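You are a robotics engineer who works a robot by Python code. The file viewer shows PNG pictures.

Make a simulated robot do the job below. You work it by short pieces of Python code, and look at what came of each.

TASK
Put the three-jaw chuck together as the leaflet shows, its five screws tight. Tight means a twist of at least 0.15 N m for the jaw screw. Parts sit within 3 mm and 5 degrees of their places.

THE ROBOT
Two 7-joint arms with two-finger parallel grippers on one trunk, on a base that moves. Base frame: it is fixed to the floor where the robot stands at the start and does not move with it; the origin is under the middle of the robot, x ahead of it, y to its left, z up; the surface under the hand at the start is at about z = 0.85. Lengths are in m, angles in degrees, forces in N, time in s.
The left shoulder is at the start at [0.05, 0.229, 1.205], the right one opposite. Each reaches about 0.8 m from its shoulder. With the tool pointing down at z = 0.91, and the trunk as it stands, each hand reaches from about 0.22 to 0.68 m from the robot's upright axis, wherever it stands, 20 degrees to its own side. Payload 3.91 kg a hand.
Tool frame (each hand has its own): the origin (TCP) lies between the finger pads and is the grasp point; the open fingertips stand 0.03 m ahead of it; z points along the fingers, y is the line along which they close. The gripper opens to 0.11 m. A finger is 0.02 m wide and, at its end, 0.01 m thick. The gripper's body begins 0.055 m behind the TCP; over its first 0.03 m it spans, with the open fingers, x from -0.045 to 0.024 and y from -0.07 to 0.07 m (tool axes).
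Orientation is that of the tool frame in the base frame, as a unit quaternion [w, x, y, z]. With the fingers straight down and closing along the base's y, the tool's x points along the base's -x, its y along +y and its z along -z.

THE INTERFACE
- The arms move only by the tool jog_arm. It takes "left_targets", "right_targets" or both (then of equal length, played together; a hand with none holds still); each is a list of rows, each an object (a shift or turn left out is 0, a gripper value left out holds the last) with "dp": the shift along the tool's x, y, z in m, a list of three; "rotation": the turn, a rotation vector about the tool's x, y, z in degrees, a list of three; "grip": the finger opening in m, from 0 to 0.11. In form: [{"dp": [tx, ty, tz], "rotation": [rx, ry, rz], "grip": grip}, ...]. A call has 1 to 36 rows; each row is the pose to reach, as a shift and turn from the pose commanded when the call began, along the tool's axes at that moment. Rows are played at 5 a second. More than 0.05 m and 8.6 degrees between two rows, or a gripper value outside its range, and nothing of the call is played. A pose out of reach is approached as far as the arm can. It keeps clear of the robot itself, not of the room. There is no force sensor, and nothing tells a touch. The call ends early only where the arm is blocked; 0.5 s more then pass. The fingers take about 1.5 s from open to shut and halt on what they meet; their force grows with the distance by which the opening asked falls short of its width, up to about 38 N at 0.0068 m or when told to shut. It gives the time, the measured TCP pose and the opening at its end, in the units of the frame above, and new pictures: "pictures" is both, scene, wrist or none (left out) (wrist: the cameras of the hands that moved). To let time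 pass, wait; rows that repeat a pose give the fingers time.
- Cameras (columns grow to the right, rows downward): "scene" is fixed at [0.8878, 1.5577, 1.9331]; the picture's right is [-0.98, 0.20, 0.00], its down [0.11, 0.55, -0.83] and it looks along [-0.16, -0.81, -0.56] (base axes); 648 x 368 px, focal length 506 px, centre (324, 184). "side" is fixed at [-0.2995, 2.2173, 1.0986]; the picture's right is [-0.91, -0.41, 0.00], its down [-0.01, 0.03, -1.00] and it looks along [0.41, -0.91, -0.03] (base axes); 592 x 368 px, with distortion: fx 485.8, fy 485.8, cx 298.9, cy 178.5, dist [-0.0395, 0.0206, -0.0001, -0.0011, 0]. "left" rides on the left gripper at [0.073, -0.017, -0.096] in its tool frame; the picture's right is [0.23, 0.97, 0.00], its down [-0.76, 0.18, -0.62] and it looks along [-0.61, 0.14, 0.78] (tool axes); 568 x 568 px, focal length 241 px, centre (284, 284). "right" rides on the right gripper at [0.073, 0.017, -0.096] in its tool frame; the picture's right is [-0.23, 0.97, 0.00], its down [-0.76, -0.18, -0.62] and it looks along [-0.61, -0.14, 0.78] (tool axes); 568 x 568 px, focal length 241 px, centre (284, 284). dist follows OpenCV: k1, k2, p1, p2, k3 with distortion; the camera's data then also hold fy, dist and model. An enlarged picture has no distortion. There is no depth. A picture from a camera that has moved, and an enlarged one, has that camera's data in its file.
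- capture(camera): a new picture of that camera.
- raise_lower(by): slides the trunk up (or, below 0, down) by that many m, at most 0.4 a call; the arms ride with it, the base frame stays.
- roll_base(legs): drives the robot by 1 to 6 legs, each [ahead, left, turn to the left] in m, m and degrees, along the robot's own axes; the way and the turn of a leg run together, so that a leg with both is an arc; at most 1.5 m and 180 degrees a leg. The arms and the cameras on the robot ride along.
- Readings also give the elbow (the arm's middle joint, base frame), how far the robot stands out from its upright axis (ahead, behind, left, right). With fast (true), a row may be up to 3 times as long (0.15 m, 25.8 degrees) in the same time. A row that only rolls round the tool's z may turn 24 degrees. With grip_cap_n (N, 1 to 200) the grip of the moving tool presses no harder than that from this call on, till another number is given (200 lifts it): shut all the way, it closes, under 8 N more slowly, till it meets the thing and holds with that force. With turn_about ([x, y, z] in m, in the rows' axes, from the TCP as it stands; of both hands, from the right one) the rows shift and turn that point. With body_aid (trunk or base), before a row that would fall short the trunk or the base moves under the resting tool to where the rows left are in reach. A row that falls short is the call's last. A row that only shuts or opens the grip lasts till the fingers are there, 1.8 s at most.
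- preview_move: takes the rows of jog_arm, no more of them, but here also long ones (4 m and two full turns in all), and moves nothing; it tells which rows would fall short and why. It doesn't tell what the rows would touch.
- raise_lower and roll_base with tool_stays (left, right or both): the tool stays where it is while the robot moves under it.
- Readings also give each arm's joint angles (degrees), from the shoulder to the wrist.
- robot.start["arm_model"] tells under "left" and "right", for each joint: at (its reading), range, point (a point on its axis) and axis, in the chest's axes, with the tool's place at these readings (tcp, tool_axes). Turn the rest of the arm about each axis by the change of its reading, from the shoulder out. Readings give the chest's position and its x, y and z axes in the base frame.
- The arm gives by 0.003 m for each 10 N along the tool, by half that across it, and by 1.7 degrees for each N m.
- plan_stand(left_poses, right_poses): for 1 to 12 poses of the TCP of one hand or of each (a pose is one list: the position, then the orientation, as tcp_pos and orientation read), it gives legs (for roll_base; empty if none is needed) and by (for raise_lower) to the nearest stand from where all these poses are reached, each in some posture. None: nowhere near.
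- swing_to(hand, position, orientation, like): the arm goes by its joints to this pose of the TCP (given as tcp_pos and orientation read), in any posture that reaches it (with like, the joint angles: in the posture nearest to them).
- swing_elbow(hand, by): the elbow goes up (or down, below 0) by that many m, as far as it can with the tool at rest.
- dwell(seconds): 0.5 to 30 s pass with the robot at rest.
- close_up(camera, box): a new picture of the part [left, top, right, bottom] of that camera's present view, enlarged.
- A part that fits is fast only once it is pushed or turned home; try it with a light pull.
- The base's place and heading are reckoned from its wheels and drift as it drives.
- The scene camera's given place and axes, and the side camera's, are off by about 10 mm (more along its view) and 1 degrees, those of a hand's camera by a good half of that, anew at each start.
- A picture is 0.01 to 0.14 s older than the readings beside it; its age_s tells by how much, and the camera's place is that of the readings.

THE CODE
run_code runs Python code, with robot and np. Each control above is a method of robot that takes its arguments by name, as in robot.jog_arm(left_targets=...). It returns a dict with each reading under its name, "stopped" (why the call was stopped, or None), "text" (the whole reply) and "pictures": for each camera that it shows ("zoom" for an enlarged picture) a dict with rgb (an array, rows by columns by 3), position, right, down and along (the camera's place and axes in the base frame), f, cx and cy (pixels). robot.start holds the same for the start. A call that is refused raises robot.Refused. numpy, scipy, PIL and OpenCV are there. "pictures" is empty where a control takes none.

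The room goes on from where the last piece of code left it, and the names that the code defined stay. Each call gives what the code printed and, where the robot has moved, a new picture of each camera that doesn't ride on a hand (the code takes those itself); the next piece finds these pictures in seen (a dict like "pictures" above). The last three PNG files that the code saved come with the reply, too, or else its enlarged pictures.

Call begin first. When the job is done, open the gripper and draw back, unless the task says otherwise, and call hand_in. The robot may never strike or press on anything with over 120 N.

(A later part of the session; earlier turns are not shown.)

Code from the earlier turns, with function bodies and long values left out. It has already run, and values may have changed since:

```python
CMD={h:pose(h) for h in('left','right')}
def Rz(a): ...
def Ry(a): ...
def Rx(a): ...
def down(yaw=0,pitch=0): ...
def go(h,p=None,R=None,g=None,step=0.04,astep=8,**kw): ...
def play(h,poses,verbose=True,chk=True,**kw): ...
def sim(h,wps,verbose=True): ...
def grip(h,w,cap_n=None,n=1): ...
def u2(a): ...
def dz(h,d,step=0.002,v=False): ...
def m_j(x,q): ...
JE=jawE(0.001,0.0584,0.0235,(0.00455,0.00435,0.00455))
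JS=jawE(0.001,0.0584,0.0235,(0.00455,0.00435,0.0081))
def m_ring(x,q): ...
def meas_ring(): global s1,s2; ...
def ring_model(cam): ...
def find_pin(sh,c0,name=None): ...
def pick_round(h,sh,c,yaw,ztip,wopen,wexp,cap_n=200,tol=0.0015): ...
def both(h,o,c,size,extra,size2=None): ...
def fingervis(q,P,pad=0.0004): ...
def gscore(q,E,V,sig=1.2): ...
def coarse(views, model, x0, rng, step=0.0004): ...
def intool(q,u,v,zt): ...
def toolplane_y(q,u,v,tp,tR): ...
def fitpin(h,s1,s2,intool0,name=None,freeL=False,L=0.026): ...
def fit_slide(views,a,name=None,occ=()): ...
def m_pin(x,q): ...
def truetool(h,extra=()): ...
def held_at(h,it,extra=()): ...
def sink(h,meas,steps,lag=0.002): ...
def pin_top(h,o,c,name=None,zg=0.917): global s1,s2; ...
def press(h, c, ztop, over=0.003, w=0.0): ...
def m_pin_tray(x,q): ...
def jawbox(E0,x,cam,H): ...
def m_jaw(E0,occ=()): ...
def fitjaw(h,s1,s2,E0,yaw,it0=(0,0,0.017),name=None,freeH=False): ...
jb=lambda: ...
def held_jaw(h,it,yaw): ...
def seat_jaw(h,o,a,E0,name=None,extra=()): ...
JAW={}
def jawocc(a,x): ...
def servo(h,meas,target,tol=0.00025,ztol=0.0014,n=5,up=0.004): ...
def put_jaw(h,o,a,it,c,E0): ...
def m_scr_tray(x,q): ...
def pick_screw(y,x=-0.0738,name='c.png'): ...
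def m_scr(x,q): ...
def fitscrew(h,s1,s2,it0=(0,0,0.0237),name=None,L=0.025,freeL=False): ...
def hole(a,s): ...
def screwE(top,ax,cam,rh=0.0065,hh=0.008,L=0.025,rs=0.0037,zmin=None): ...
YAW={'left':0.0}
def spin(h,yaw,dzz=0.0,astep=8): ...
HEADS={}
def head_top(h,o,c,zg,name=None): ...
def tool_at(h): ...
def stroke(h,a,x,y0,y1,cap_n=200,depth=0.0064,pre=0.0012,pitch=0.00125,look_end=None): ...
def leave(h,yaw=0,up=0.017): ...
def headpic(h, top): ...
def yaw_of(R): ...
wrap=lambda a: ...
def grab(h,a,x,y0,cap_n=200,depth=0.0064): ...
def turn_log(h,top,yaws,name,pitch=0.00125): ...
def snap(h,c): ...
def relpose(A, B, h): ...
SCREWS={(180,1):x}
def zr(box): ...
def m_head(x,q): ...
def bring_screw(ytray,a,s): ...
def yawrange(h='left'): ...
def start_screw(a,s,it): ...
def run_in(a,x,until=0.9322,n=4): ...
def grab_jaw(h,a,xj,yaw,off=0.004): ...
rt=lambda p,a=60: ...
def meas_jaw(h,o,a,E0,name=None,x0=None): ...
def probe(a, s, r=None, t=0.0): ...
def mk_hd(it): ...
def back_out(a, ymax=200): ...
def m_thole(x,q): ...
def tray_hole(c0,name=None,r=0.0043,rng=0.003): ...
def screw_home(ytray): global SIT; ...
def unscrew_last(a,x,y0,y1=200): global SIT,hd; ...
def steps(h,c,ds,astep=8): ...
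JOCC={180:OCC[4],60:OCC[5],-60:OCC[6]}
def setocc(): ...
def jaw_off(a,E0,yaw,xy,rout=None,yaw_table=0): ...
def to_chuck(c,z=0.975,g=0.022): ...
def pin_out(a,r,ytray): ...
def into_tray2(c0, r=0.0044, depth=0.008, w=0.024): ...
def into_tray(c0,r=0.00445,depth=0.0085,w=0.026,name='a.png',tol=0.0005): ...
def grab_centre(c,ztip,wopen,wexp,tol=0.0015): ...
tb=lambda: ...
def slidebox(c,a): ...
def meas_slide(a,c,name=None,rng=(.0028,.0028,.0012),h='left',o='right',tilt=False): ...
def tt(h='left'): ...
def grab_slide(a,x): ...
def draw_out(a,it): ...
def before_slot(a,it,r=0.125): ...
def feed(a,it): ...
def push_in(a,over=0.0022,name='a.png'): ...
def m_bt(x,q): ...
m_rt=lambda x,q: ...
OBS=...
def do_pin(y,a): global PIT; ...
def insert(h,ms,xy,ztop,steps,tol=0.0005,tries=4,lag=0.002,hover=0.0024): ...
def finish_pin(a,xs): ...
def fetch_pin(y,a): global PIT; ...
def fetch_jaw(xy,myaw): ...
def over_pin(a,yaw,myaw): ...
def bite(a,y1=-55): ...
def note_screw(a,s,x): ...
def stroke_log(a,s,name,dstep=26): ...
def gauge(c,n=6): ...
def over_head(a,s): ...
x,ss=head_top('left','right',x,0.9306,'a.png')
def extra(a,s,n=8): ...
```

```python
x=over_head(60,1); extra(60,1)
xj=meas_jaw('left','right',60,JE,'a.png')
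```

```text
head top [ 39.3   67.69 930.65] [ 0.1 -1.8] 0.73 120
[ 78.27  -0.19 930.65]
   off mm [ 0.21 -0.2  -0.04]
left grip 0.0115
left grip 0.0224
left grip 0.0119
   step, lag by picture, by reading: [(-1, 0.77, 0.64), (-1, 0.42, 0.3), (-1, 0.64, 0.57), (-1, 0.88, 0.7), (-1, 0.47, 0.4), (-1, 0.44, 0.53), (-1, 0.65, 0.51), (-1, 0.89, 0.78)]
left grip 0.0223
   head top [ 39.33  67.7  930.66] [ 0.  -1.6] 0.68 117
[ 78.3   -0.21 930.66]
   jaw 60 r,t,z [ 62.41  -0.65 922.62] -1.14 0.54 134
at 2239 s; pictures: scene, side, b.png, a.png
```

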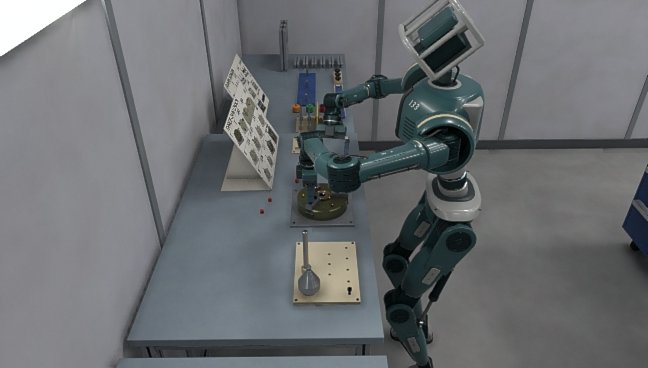

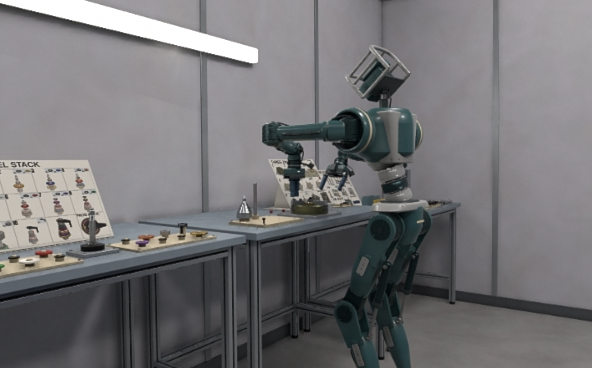

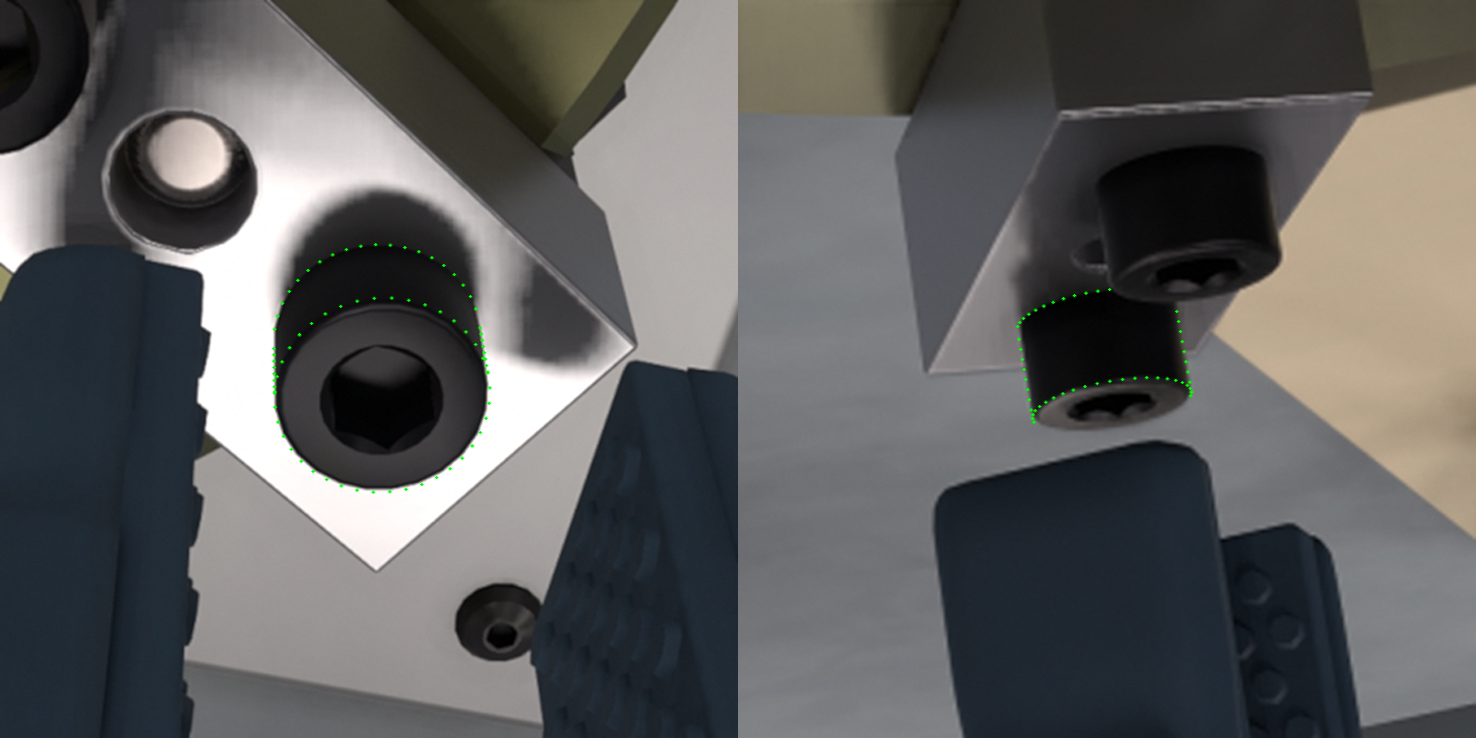

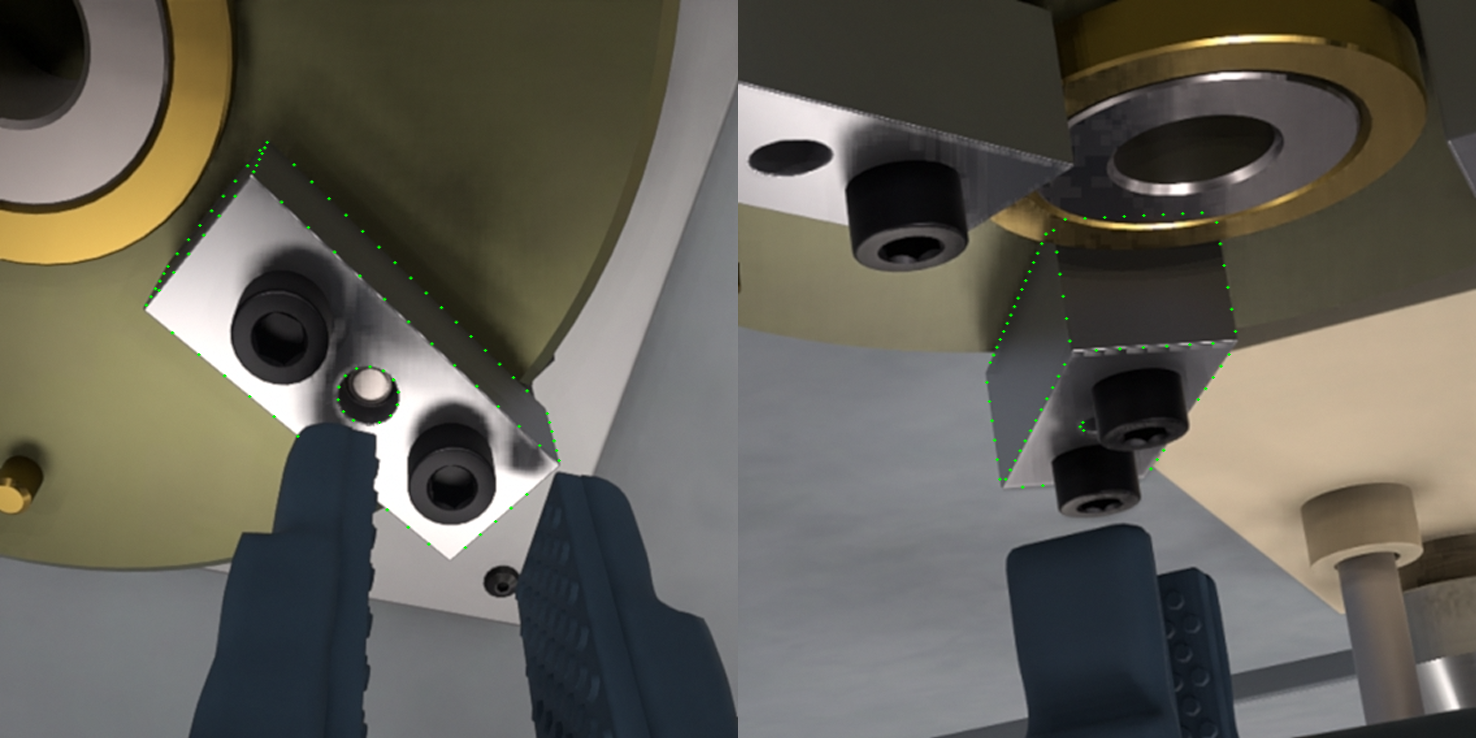

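```python
go('left',CMD['left'][0]*[1,1,0]+[0,0,0.985],None,step=0.02,verbose=False)
go('right',*OBS[-60],verbose=False)
go('left',np.r_[SCREWS[(-60,-1)][:2],0.985],None,step=0.03,verbose=False)
go('left',np.r_[SCREWS[(-60,-1)][:2],0.9716],None,step=0.01,verbose=False)
x=over_head(-60,-1); extra(-60,-1)
x=over_head(-60,1); extra(-60,1)
xj=meas_jaw('left','right',-60,JE,'a.png')
```

```text
head top [ 23.55 -40.33 930.63] [ 0.7 -0.9] 0.64 112
[ 46.7    0.23 930.63]
   off mm [-0.5   0.16 -0.11]
left grip 0.0115
left grip 0.0226
left grip 0.0118
   step, lag by picture, by reading: [(-1, 0.37, 0.53), (-1, 0.46, 0.51), (-1, 0.59, 0.64), (-1, 0.68, 0.66), (-1, 0.24, 0.27), (-1, 0.26, 0.4), (-1, 0.48, 0.48), (-1, 0.63, 0.61)]
left grip 0.0214
   head top [ 23.58 -40.32 930.6 ] [-0.1  0.1] 0.55 129
[ 46.71   0.26 930.6 ]
   head top [ 38.85 -68.14 930.78] [ 1.3 -0.8] 0.6 119
[ 78.44  -0.43 930.78]
   off mm [-0.03  0.13  0.27]
left grip 0.0115
left grip 0.0226
left grip 0.0116
   step, lag by picture, by reading: [(-1, 0.71, 0.49), (-1, 0.55, 0.51), (-1, 0.92, 0.64), (-1, 0.33, 0.15), (-1, 0.5, 0.28), (-1, 0.63, 0.4), (-1, 0.78, 0.63), (-1, 0.38, 0.15)]
left grip 0.0226
   head top [ 39.82 -69.27 930.81] [-0.2  1.4] 0.75 127
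[ 79.9   -0.15 930.81]
   jaw -60 r,t,z [ 63.59  -0.33 922.57] -1.16 0.34 147
at 2295 s; pictures: scene, side, b.png, a.png
```

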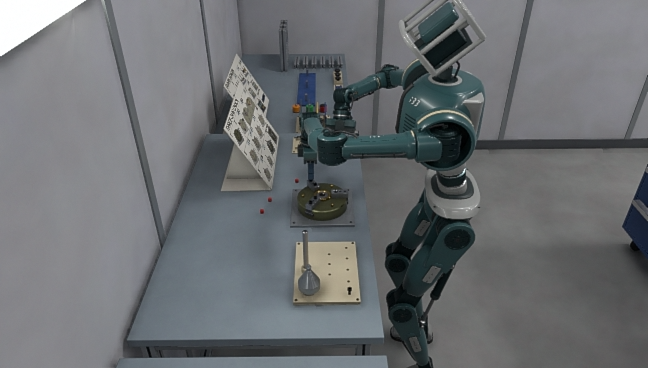

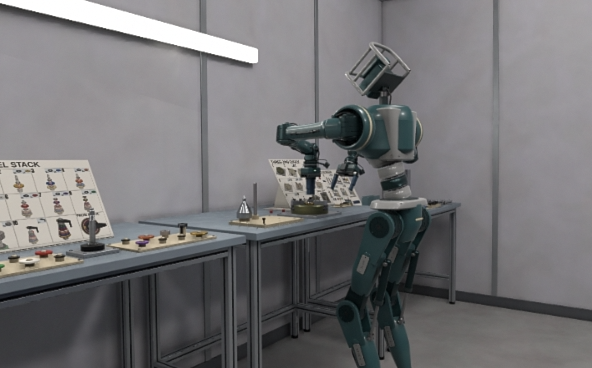

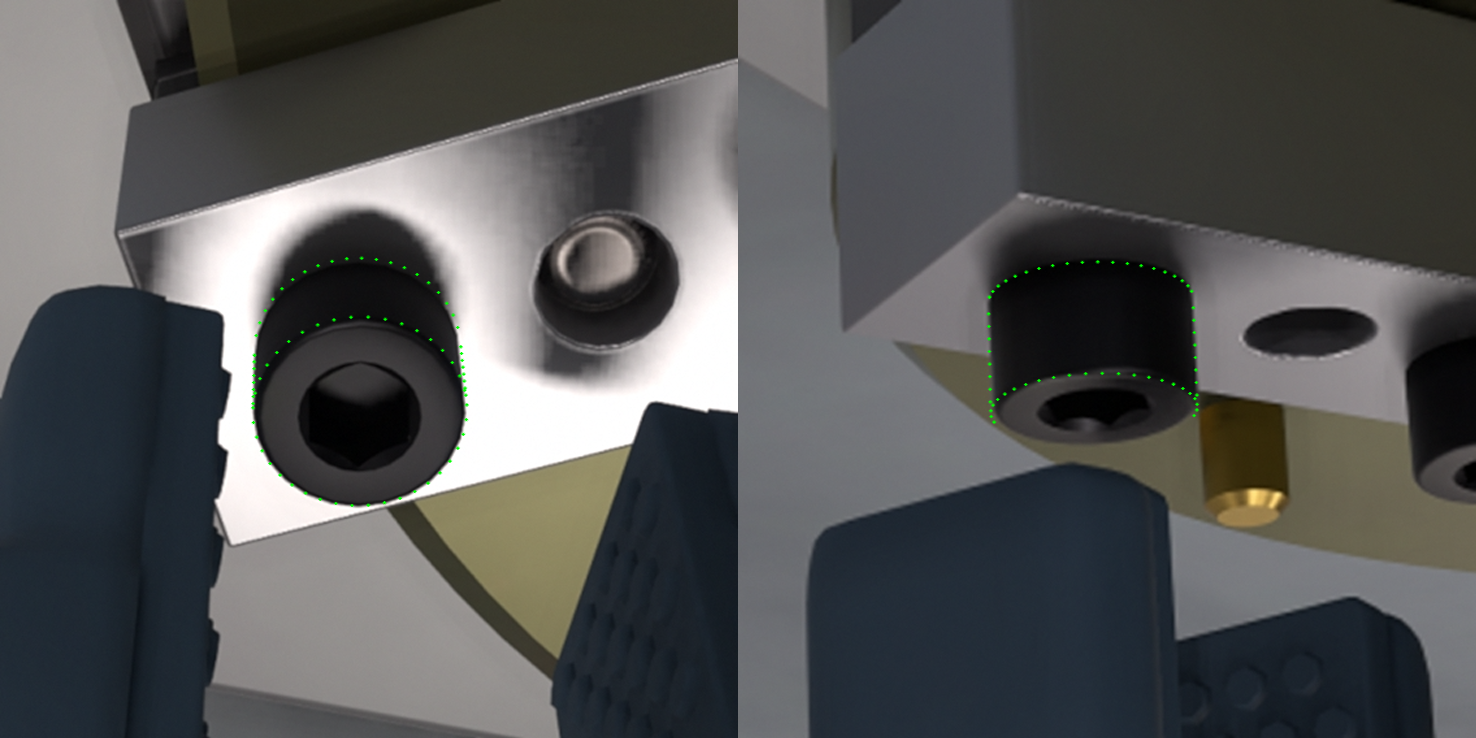

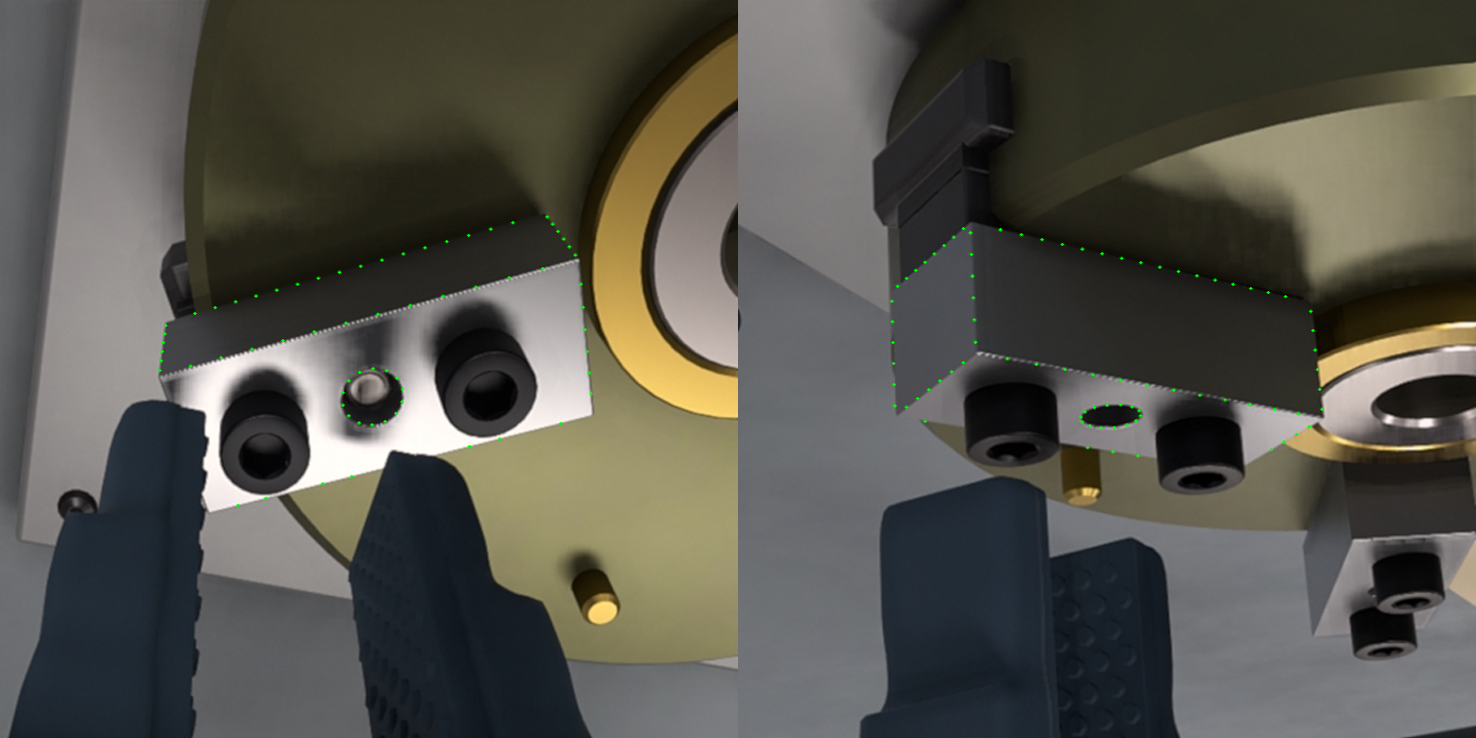

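```python
go('left',CMD['left'][0]*[1,1,0]+[0,0,1.0],None,step=0.02,verbose=False)
go('left',[0.0,0.05,1.0],None,step=0.03,verbose=False)
go('right',*OBS[180],verbose=False)
JOCC[-60]=jawocc(-60,JAW[-60]); JOCC[60]=jawocc(60,JAW[60]); setocc()
x=SCREWS[(-60,-1)].copy(); x[:3]+=0.0015*u2(-60); note_screw(-60,-1,x)
w=sim('left',[([-0.07,0.17,1.0],down(0)),([-0.0738,0.431,0.99],down(0)),([-0.0738,0.431,0.907],down(0))]); assert w[0]>0.02
JE_=JE; JE=JS
try: SIT=bring_screw(0.431,180,1); hd=mk_hd(SIT)
finally: JE=JE_
```

```text
worst (0.07985031455872207, 'body', 'rod', array([-0.072,  0.315,  0.994])) end j [  91.   96. -117.  114. -101.   66. -155.] elbow [-0.3289  0.5298  1.2218]
   screw [-74.16 430.18 884.2 ] 0.16 54
left grip 0.0115
worst (0.08091630608917769, 'body', 'rod', array([-0.068,  0.315,  1.004])) end j [ 91.  23. -97. 119. -92.  84. -79.] elbow [-0.0398  0.296   1.2315]
   screw top [-77.54  -0.05 960.75] [-2.8  1. ] L 24.5 0.3 109 top in tool [-0.14  0.55 22.01] tip in tool [ 0.43 -1.16 54.47]
   jaw 180 r,t,z [ 62.71   0.57 922.48] -0.05 0.79 128
at 2312 s; pictures: scene, side, c.png, a.png, b.png
```

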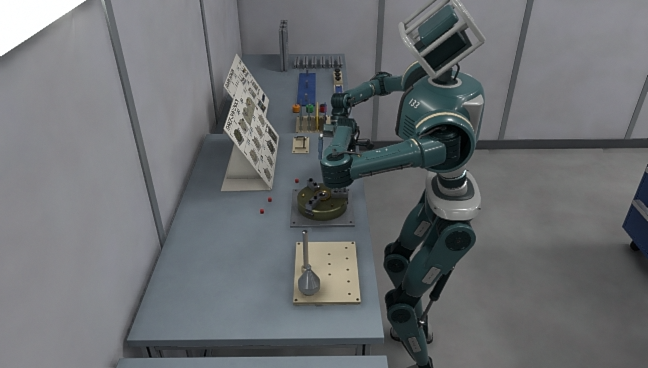

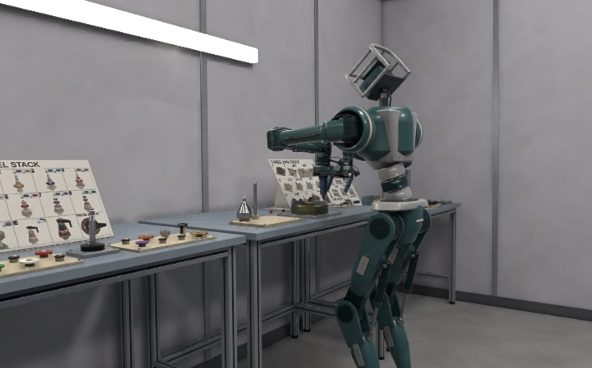

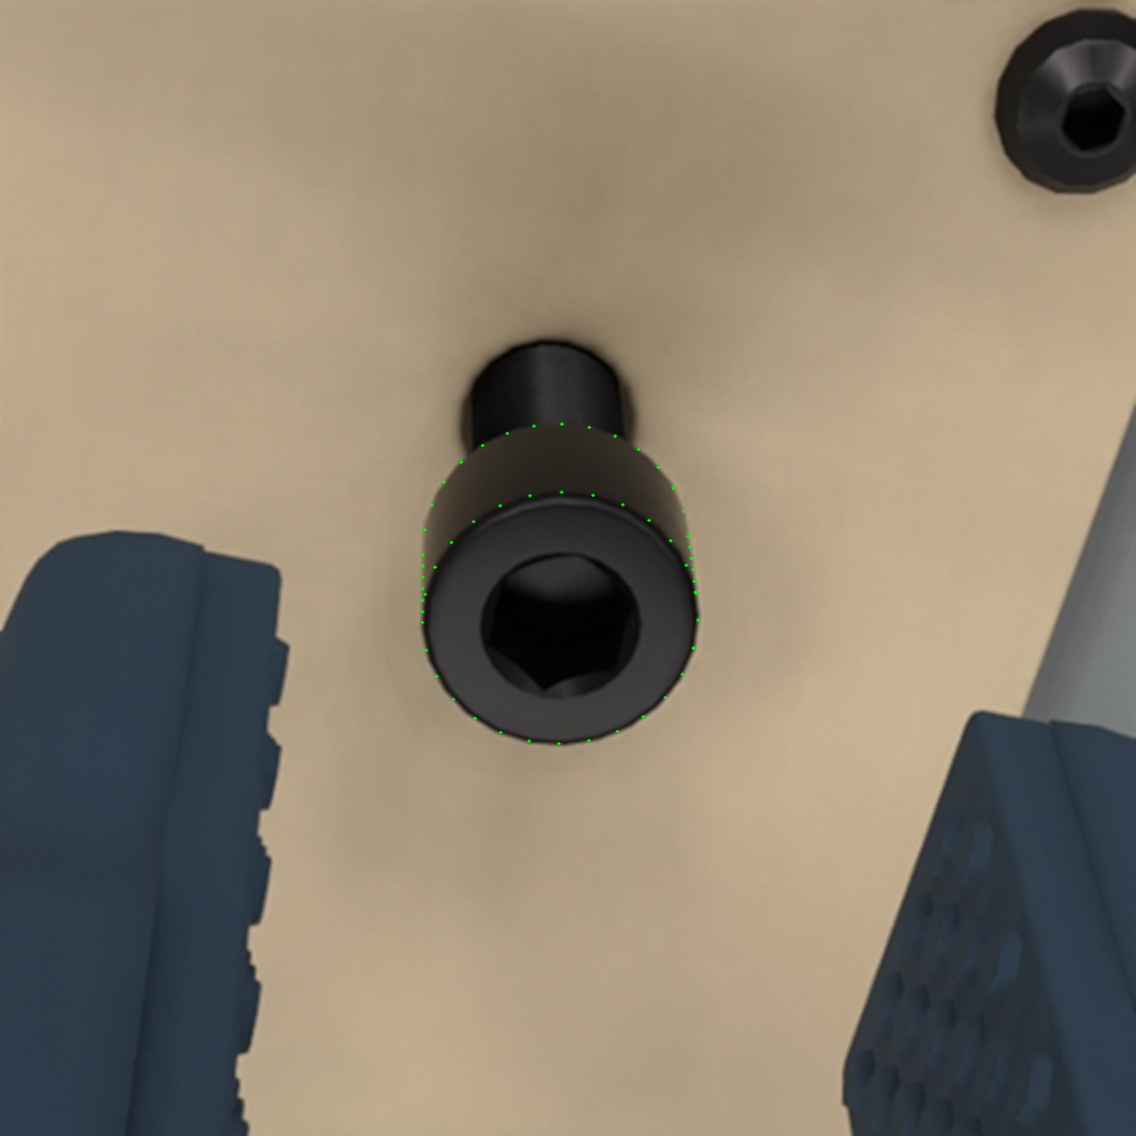

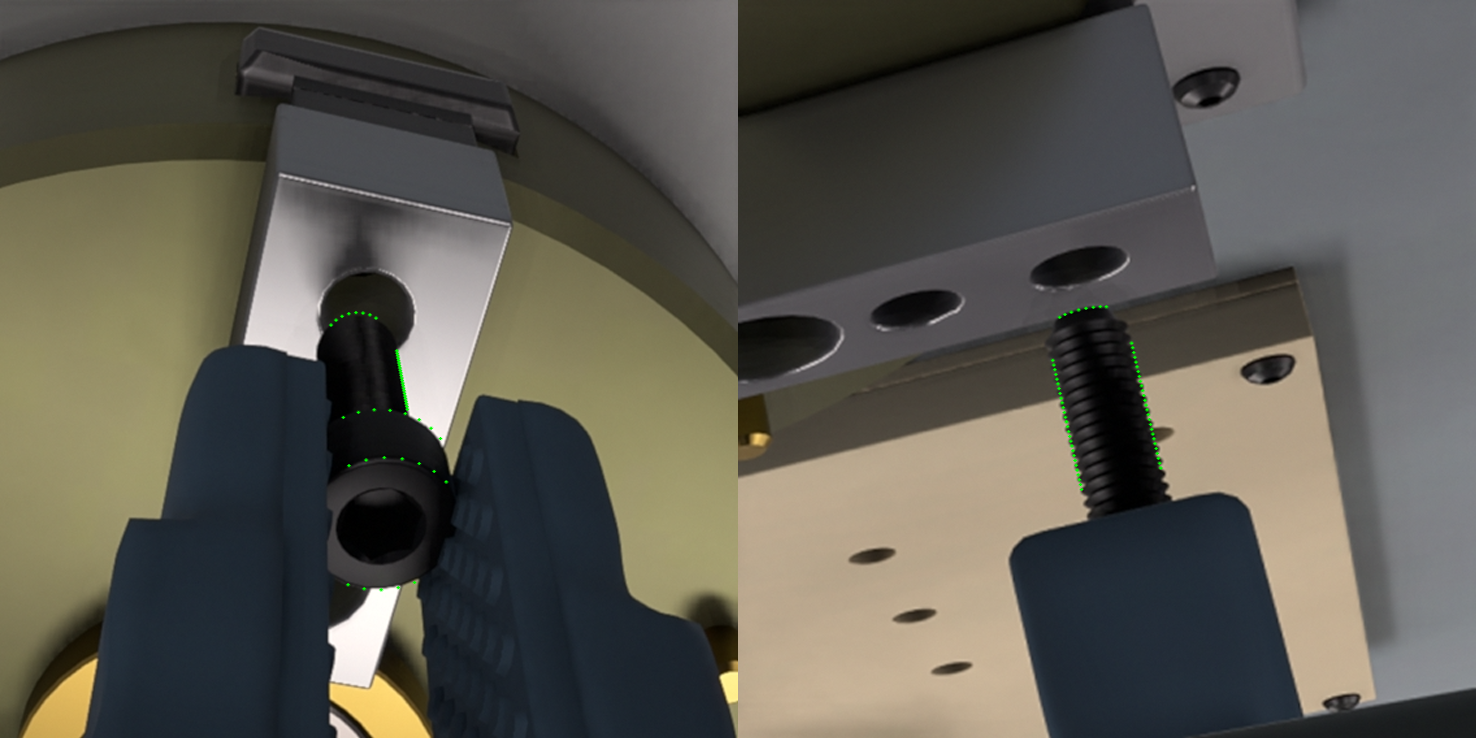

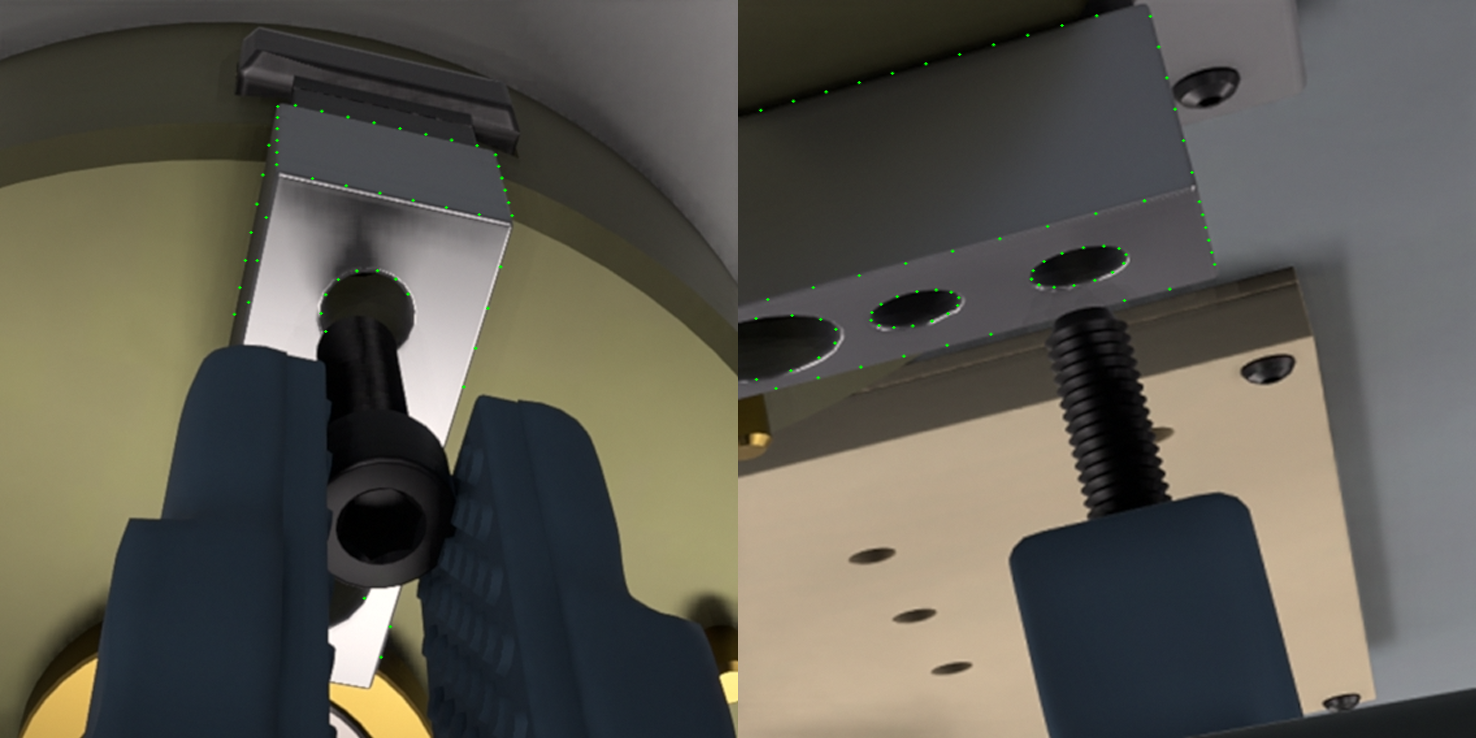

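```python
Rfix=(Rx(-2.5)@Ry(0.7)).T
go('left',CMD['left'][0]+[0,-0.001,0],Rfix@down(0),verbose=False,chk=False)
c=hole(180,1)
s1,s2=both('left','right',c+[0,0,0.012],0.07,list(HEADS.values()))
xp,SIT=fitscrew('left',s1,s2,name='a.png',L=0.0245); hd=mk_hd(SIT)
if abs(xp[3])<1.3 and abs(xp[4])<1.3:
    p=probe(180,1,r=0.0784,t=0.0002)
```

```text
screw top [-78.08  -0.53 961.54] [-0.  -0.2] L 24.5 0.35 110 top in tool [ 0.01  0.47 21.97] tip in tool [ 0.29 -1.12 54.43]
   off mm [0.16 0.57 3.13]
   off mm [ 0.01 -0.38 -0.8 ]
   at [-79.77  -1.66 952.35] lag -0.36
   at [-78.81  -1.32 947.62] lag -0.09
   at [-78.99  -1.19 942.23] lag -0.47
   at [-77.93  -1.24 938.61] lag -0.09
   off mm [ 0.48 -1.05 -0.4 ]
   off mm [-0.55  0.03 -0.84]
   off mm [-0.41 -1.02  0.19]
   off mm [-0.5   0.12 -0.15]
   off mm [-0.47  0.2   0.3 ]
   down [ 78.84   0.1  938.26] lag 0.15
   down [ 78.62   0.07 937.18] lag 0.26
   down [ 78.9   -0.08 935.45] lag -0.26
   down [ 78.93  -0.1  935.35] lag 0.84
   down [ 78.94  -0.09 935.32] lag 2.0
at 2325 s; pictures: scene, side, a.png
```

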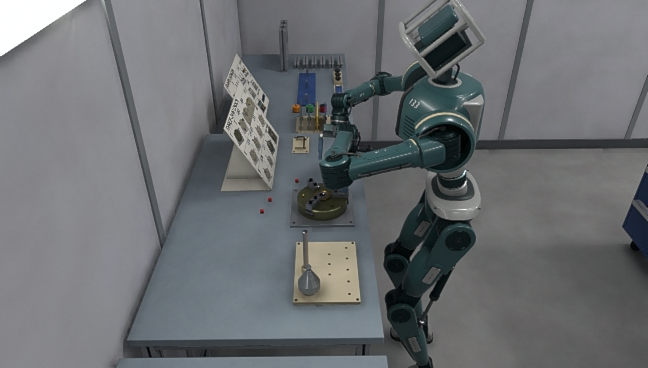

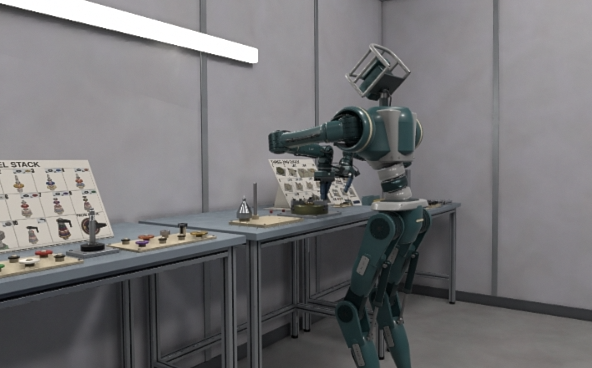

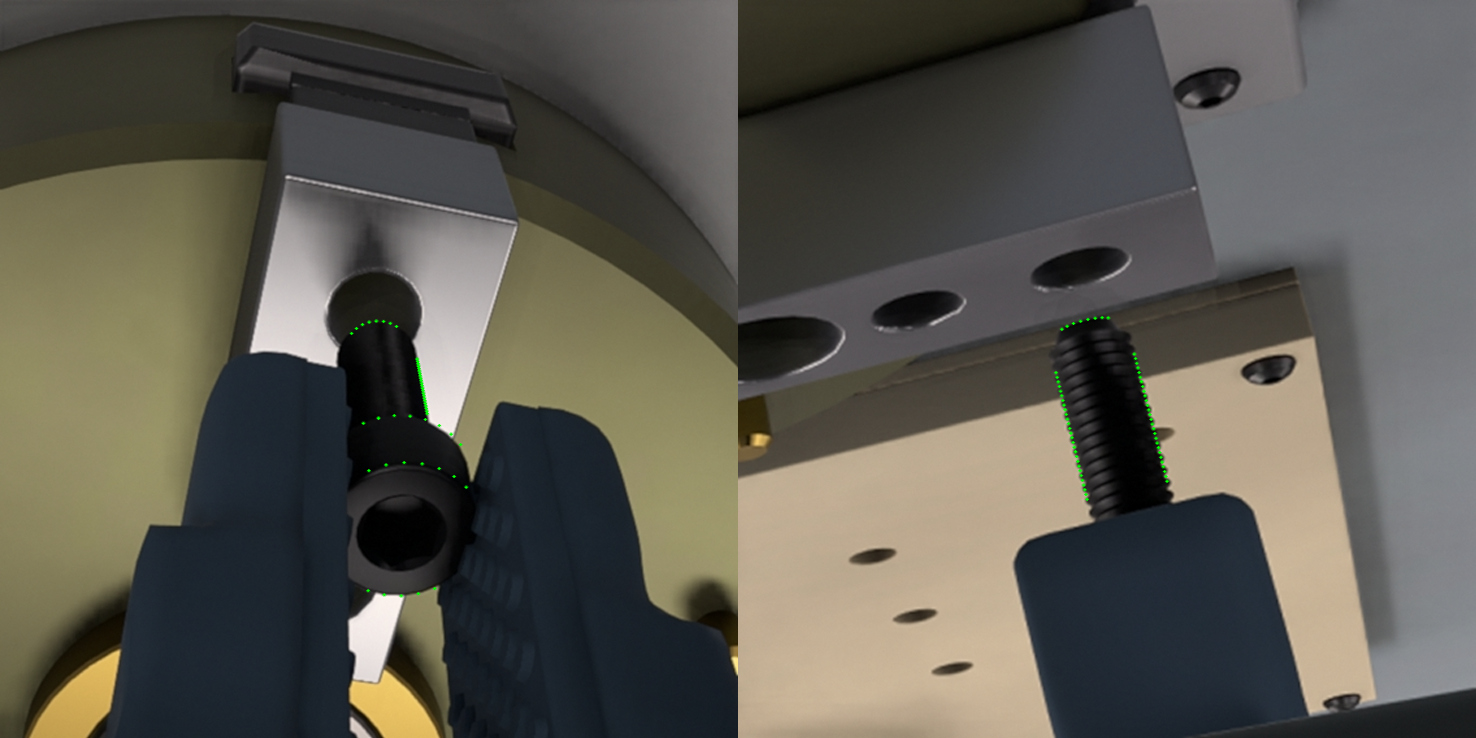

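```python
print(yawrange())
p0,R0=CMD['left']; p0=p0.copy()-0.0005*u2(180); R0=R0.copy(); piv=p0+R0@SIT
rows=[(piv+Rz(y)@(p0-piv),Rz(y)@R0,None) for y in np.linspace(-7,-49,7)]
play('left',rows,verbose=False); YAW['left']=-49
p=hd(); print(rt(p,180)); z=p[2]; off=CMD['left'][0][2]+0.0325-SIT[2]
dz('left',z+0.003-off,0.002); p=hd(); print('pull',rt(p,180)); dz('left',-0.003,0.002); print(rt(hd(),180))
```

```text
(238.2, -79.8)
[ 78.85   0.33 935.25]
pull [ 78.26   0.38 935.23]
[ 78.29   0.44 935.21]
at 2328 s; pictures: scene, side, 6408_zoom.png, 6411_zoom.png, 6414_zoom.png
```

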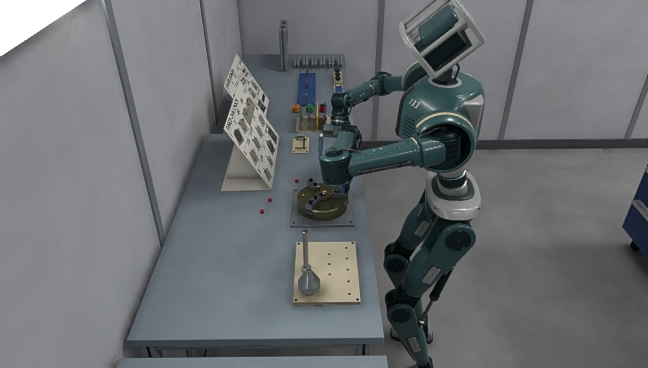

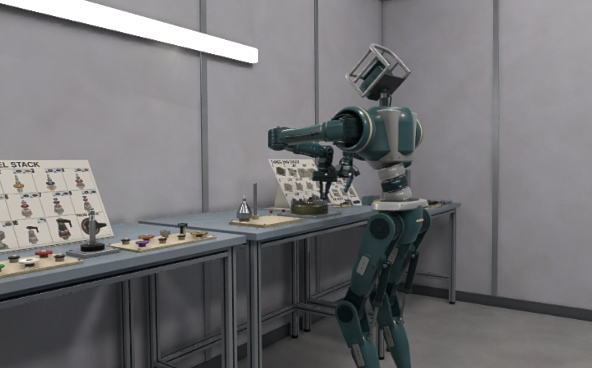

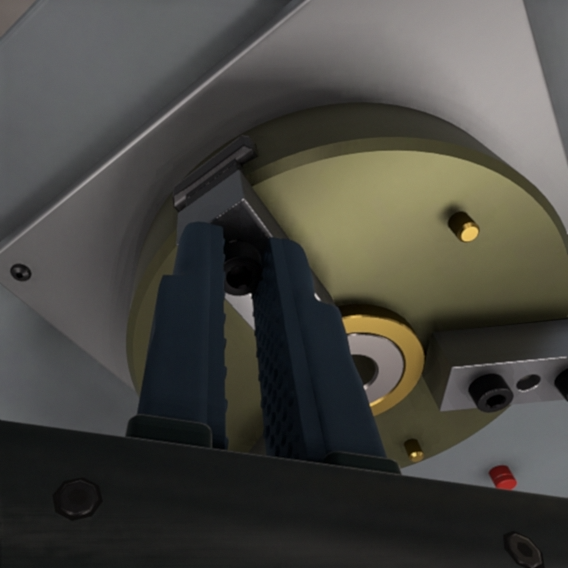

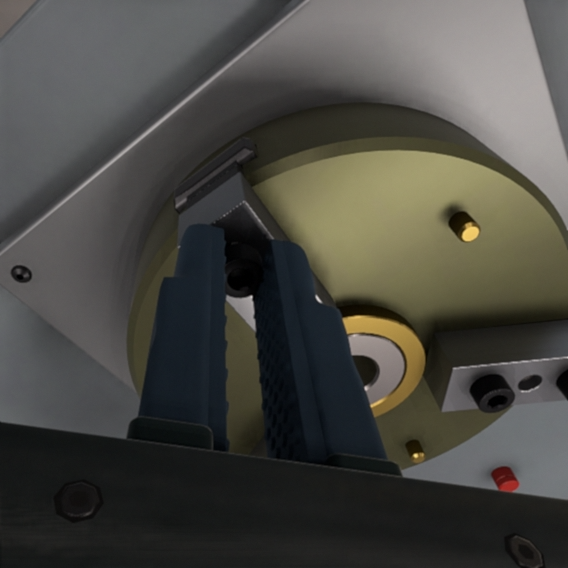

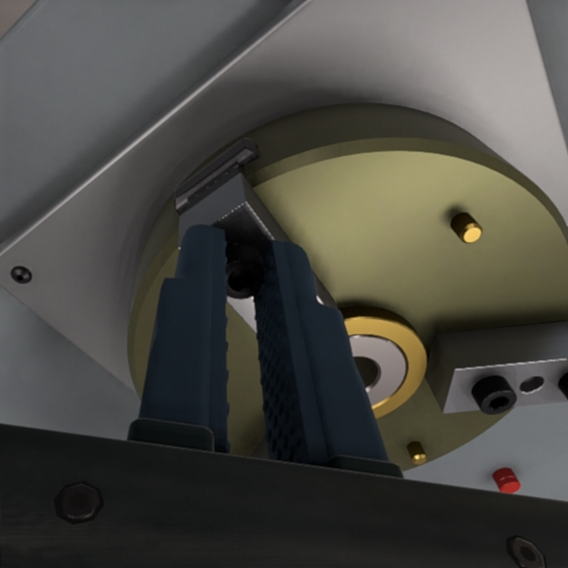

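```python
p=hd(); grip('left',0.022,None,2); dz('left',0.017,0.005)
go('left',np.r_[p[:2],CMD['left'][0][2]],down(-49),verbose=False,chk=False); spin('left',0,astep=20)
go('right',*OBS[-60],verbose=False)
x,ss=head_top('left','right',p,p[2],'a.png')
x=run_in(180,x,until=0.9324,n=4)
note_screw(180,1,x); print(rt(x[:3],180))
xj=meas_jaw('left','right',180,JS,'a.png')
```

```text
left grip 0.0218
   head top [-78.34  -0.09 935.17] [-0.2 -1.1] 0.44 107
   off mm [-0.32  0.2   0.83]
   off mm [-0.11 -0.03  0.52]
left grip 0.0117
left grip 0.0218
   head top [-78.36  -0.24 934.13] [ 0.  -0.1] 0.54 117
   stroke 239.0 -78.0 went in 1.04
   off mm [ 0.26 -0.36 -0.29]
left grip 0.0112
left grip 0.0226
   head top [-78.39  -0.21 932.98] [-0.4 -0.9] 0.48 109
   stroke 238.0 -79.0 went in 1.15
   off mm [0.02 0.71 0.31]
   off mm [ 0.13 -0.36 -0.18]
left grip 0.0118
left grip 0.0221
   head top [-78.45  -0.19 931.96] [-0.4 -0.7] 0.6 100
   stroke 238.0 -79.0 went in 1.02
[ 78.45   0.19 931.96]
   jaw 180 r,t,z [ 62.76   0.92 922.64] -0.02 0.51 172
at 2389 s; pictures: scene, side, b.png, a.png
```

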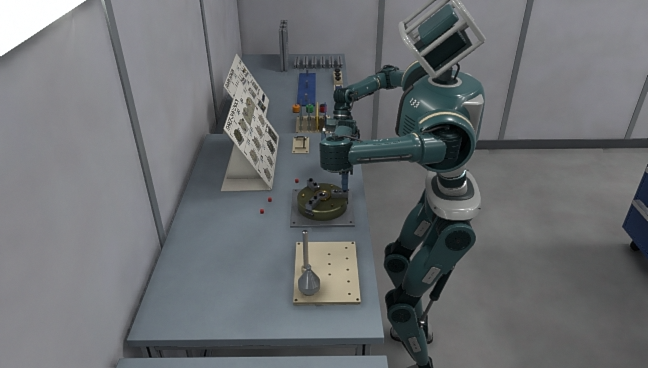

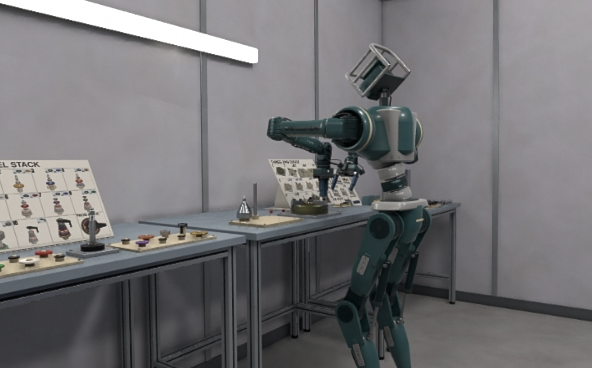

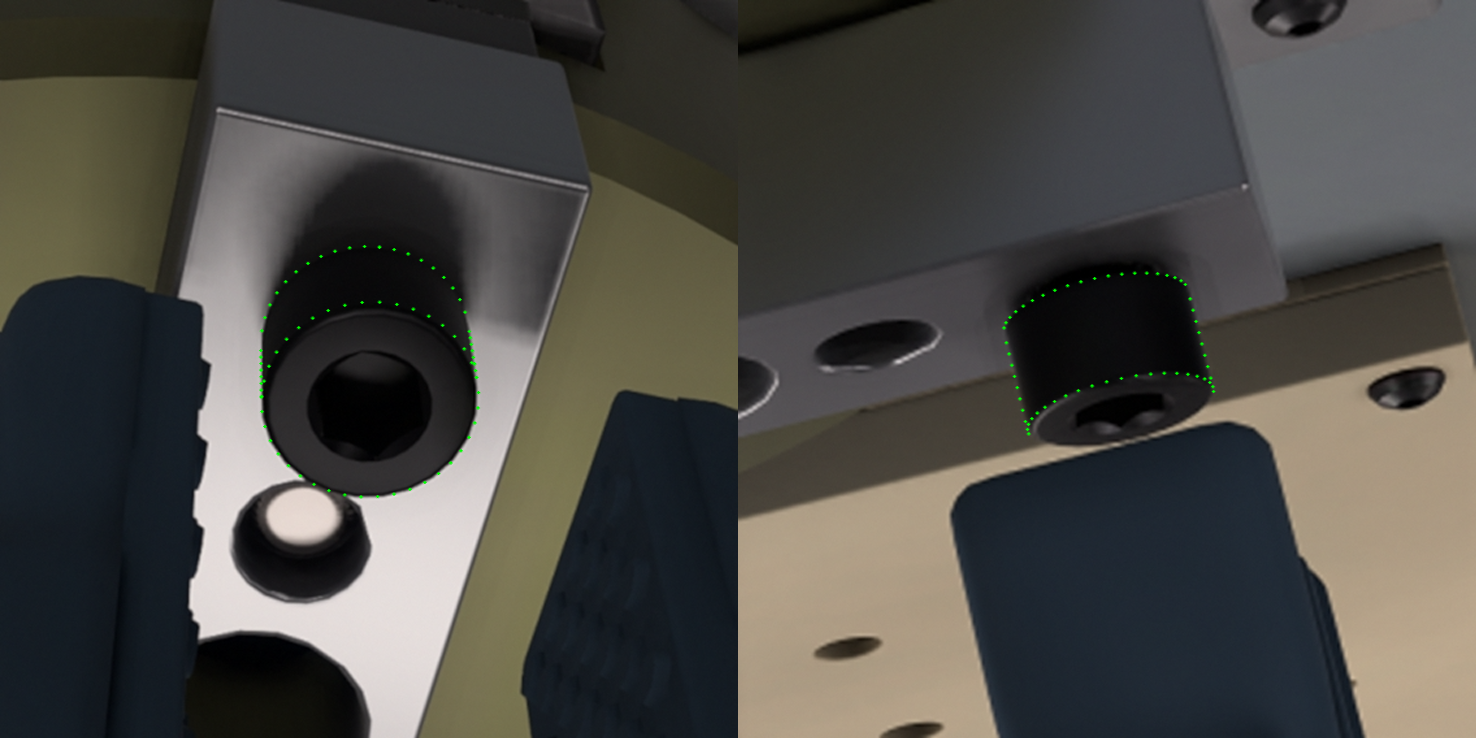

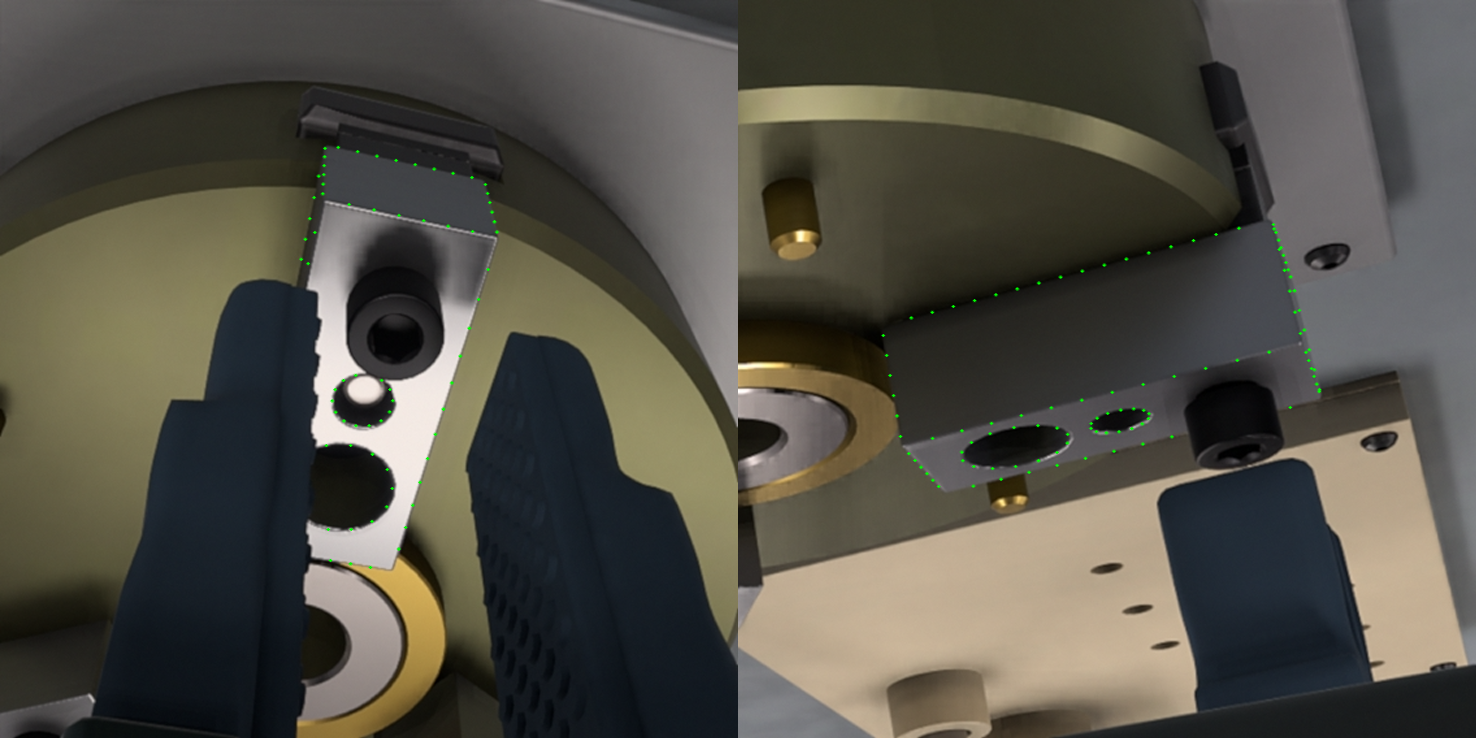

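```python
x=SCREWS[(180,1)].copy(); HEADS.pop((180,1))
x=run_in(180,x,until=0.931,n=1); SCREWS[(180,1)]=x
out=stroke_log(180,1,'c.png')
leave('left'); x,ss=head_top('left','right',x,0.9306); SCREWS[(180,1)]=x; print(rt(x[:3],180))
extra(180,1)
xj=meas_jaw('left','right',180,JS,'a.png')
```

```text
off mm [ 1.06  0.14 -0.22]
   off mm [ 1.19  0.34 -0.73]
   off mm [ 0.18 -0.37  0.98]
   off mm [0.08 0.62 0.7 ]
   off mm [-0.15 -0.46 -0.39]
left grip 0.0119
left grip 0.0221
   head top [-78.66  -0.19 930.84] [-0.1 -0.7] 0.53 124
   stroke 237.0 -80.0 went in 1.11
   off mm [ 0.48 -0.24 -0.45]
left grip 0.0113
   yaw   237 lag read -0.12 pic -0.13  hex   4.6 (0.31) tool [-78.5  -0.2 954.4] grip 0.0113
   yaw   211 lag read -0.31 pic -0.31  hex   7.7 (0.33) tool [-78.2  -0.2 954.6] grip 0.0113
   yaw   185 lag read -0.19 pic -0.10  hex  18.6 (0.28) tool [-78.1  -0.3 954.4] grip 0.0113
   yaw   159 lag read -0.17 pic -0.09  hex  11.3 (0.21) tool [-78.1   0.1 954.3] grip 0.0113
   yaw   133 lag read -0.02 pic  0.06  hex  14.5 (0.10) tool [-78.3   0.2 954. ] grip 0.0114
   yaw   107 lag read -0.09 pic -0.05  hex  12.4 (0.11) tool [-78.3   0.  954. ] grip 0.0117
   yaw    81 lag read  0.03 pic  0.13  hex  15.2 (0.18) tool [-78.5  -0.2 954. ] grip 0.0116
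   yaw    55 lag read  0.18 pic  0.12  hex -26.5 (0.25) tool [-78.9  -0.2 953.8] grip 0.0120
   yaw    29 lag read  0.07 pic  0.19  hex  -6.9 (0.12) tool [-78.2   0.4 954.2] grip 0.0114
   yaw     3 lag read  0.21 pic  0.27  hex  13.2 (0.21) tool [-78.9   0.1 954. ] grip 0.0118
   yaw   -23 lag read -0.10 pic -0.03  hex  26.2 (0.17) tool [-78.2  -0.2 954. ] grip 0.0114
   yaw   -49 lag read  0.23 pic  0.29  hex   5.5 (0.25) tool [-77.8  -0.5 954. ] grip 0.0114
left grip 0.0218
   head top [-78.54   0.22 930.74] [ 1.3 -1.2] 0.65 124
[ 78.54  -0.22 930.74]
   off mm [0.1  0.2  0.09]
left grip 0.0123
left grip 0.022
left grip 0.0116
   step, lag by picture, by reading: [(-1, 0.43, 0.33), (-1, 0.68, 0.51), (-1, 0.43, 0.27), (-1, 0.68, 0.44), (-1, 0.43, 0.36), (-1, 0.68, 0.63), (-1, 0.51, 0.55), (-1, 0.84, 0.82)]
left grip 0.0214
   head top [-78.63   0.28 930.69] [ 1.  -1.3] 0.72 127
[ 78.63  -0.28 930.69]
   jaw 180 r,t,z [ 62.96   0.5  922.64] -0.98 0.6 158
at 2459 s; pictures: scene, side, c.png, b.png, a.png
```

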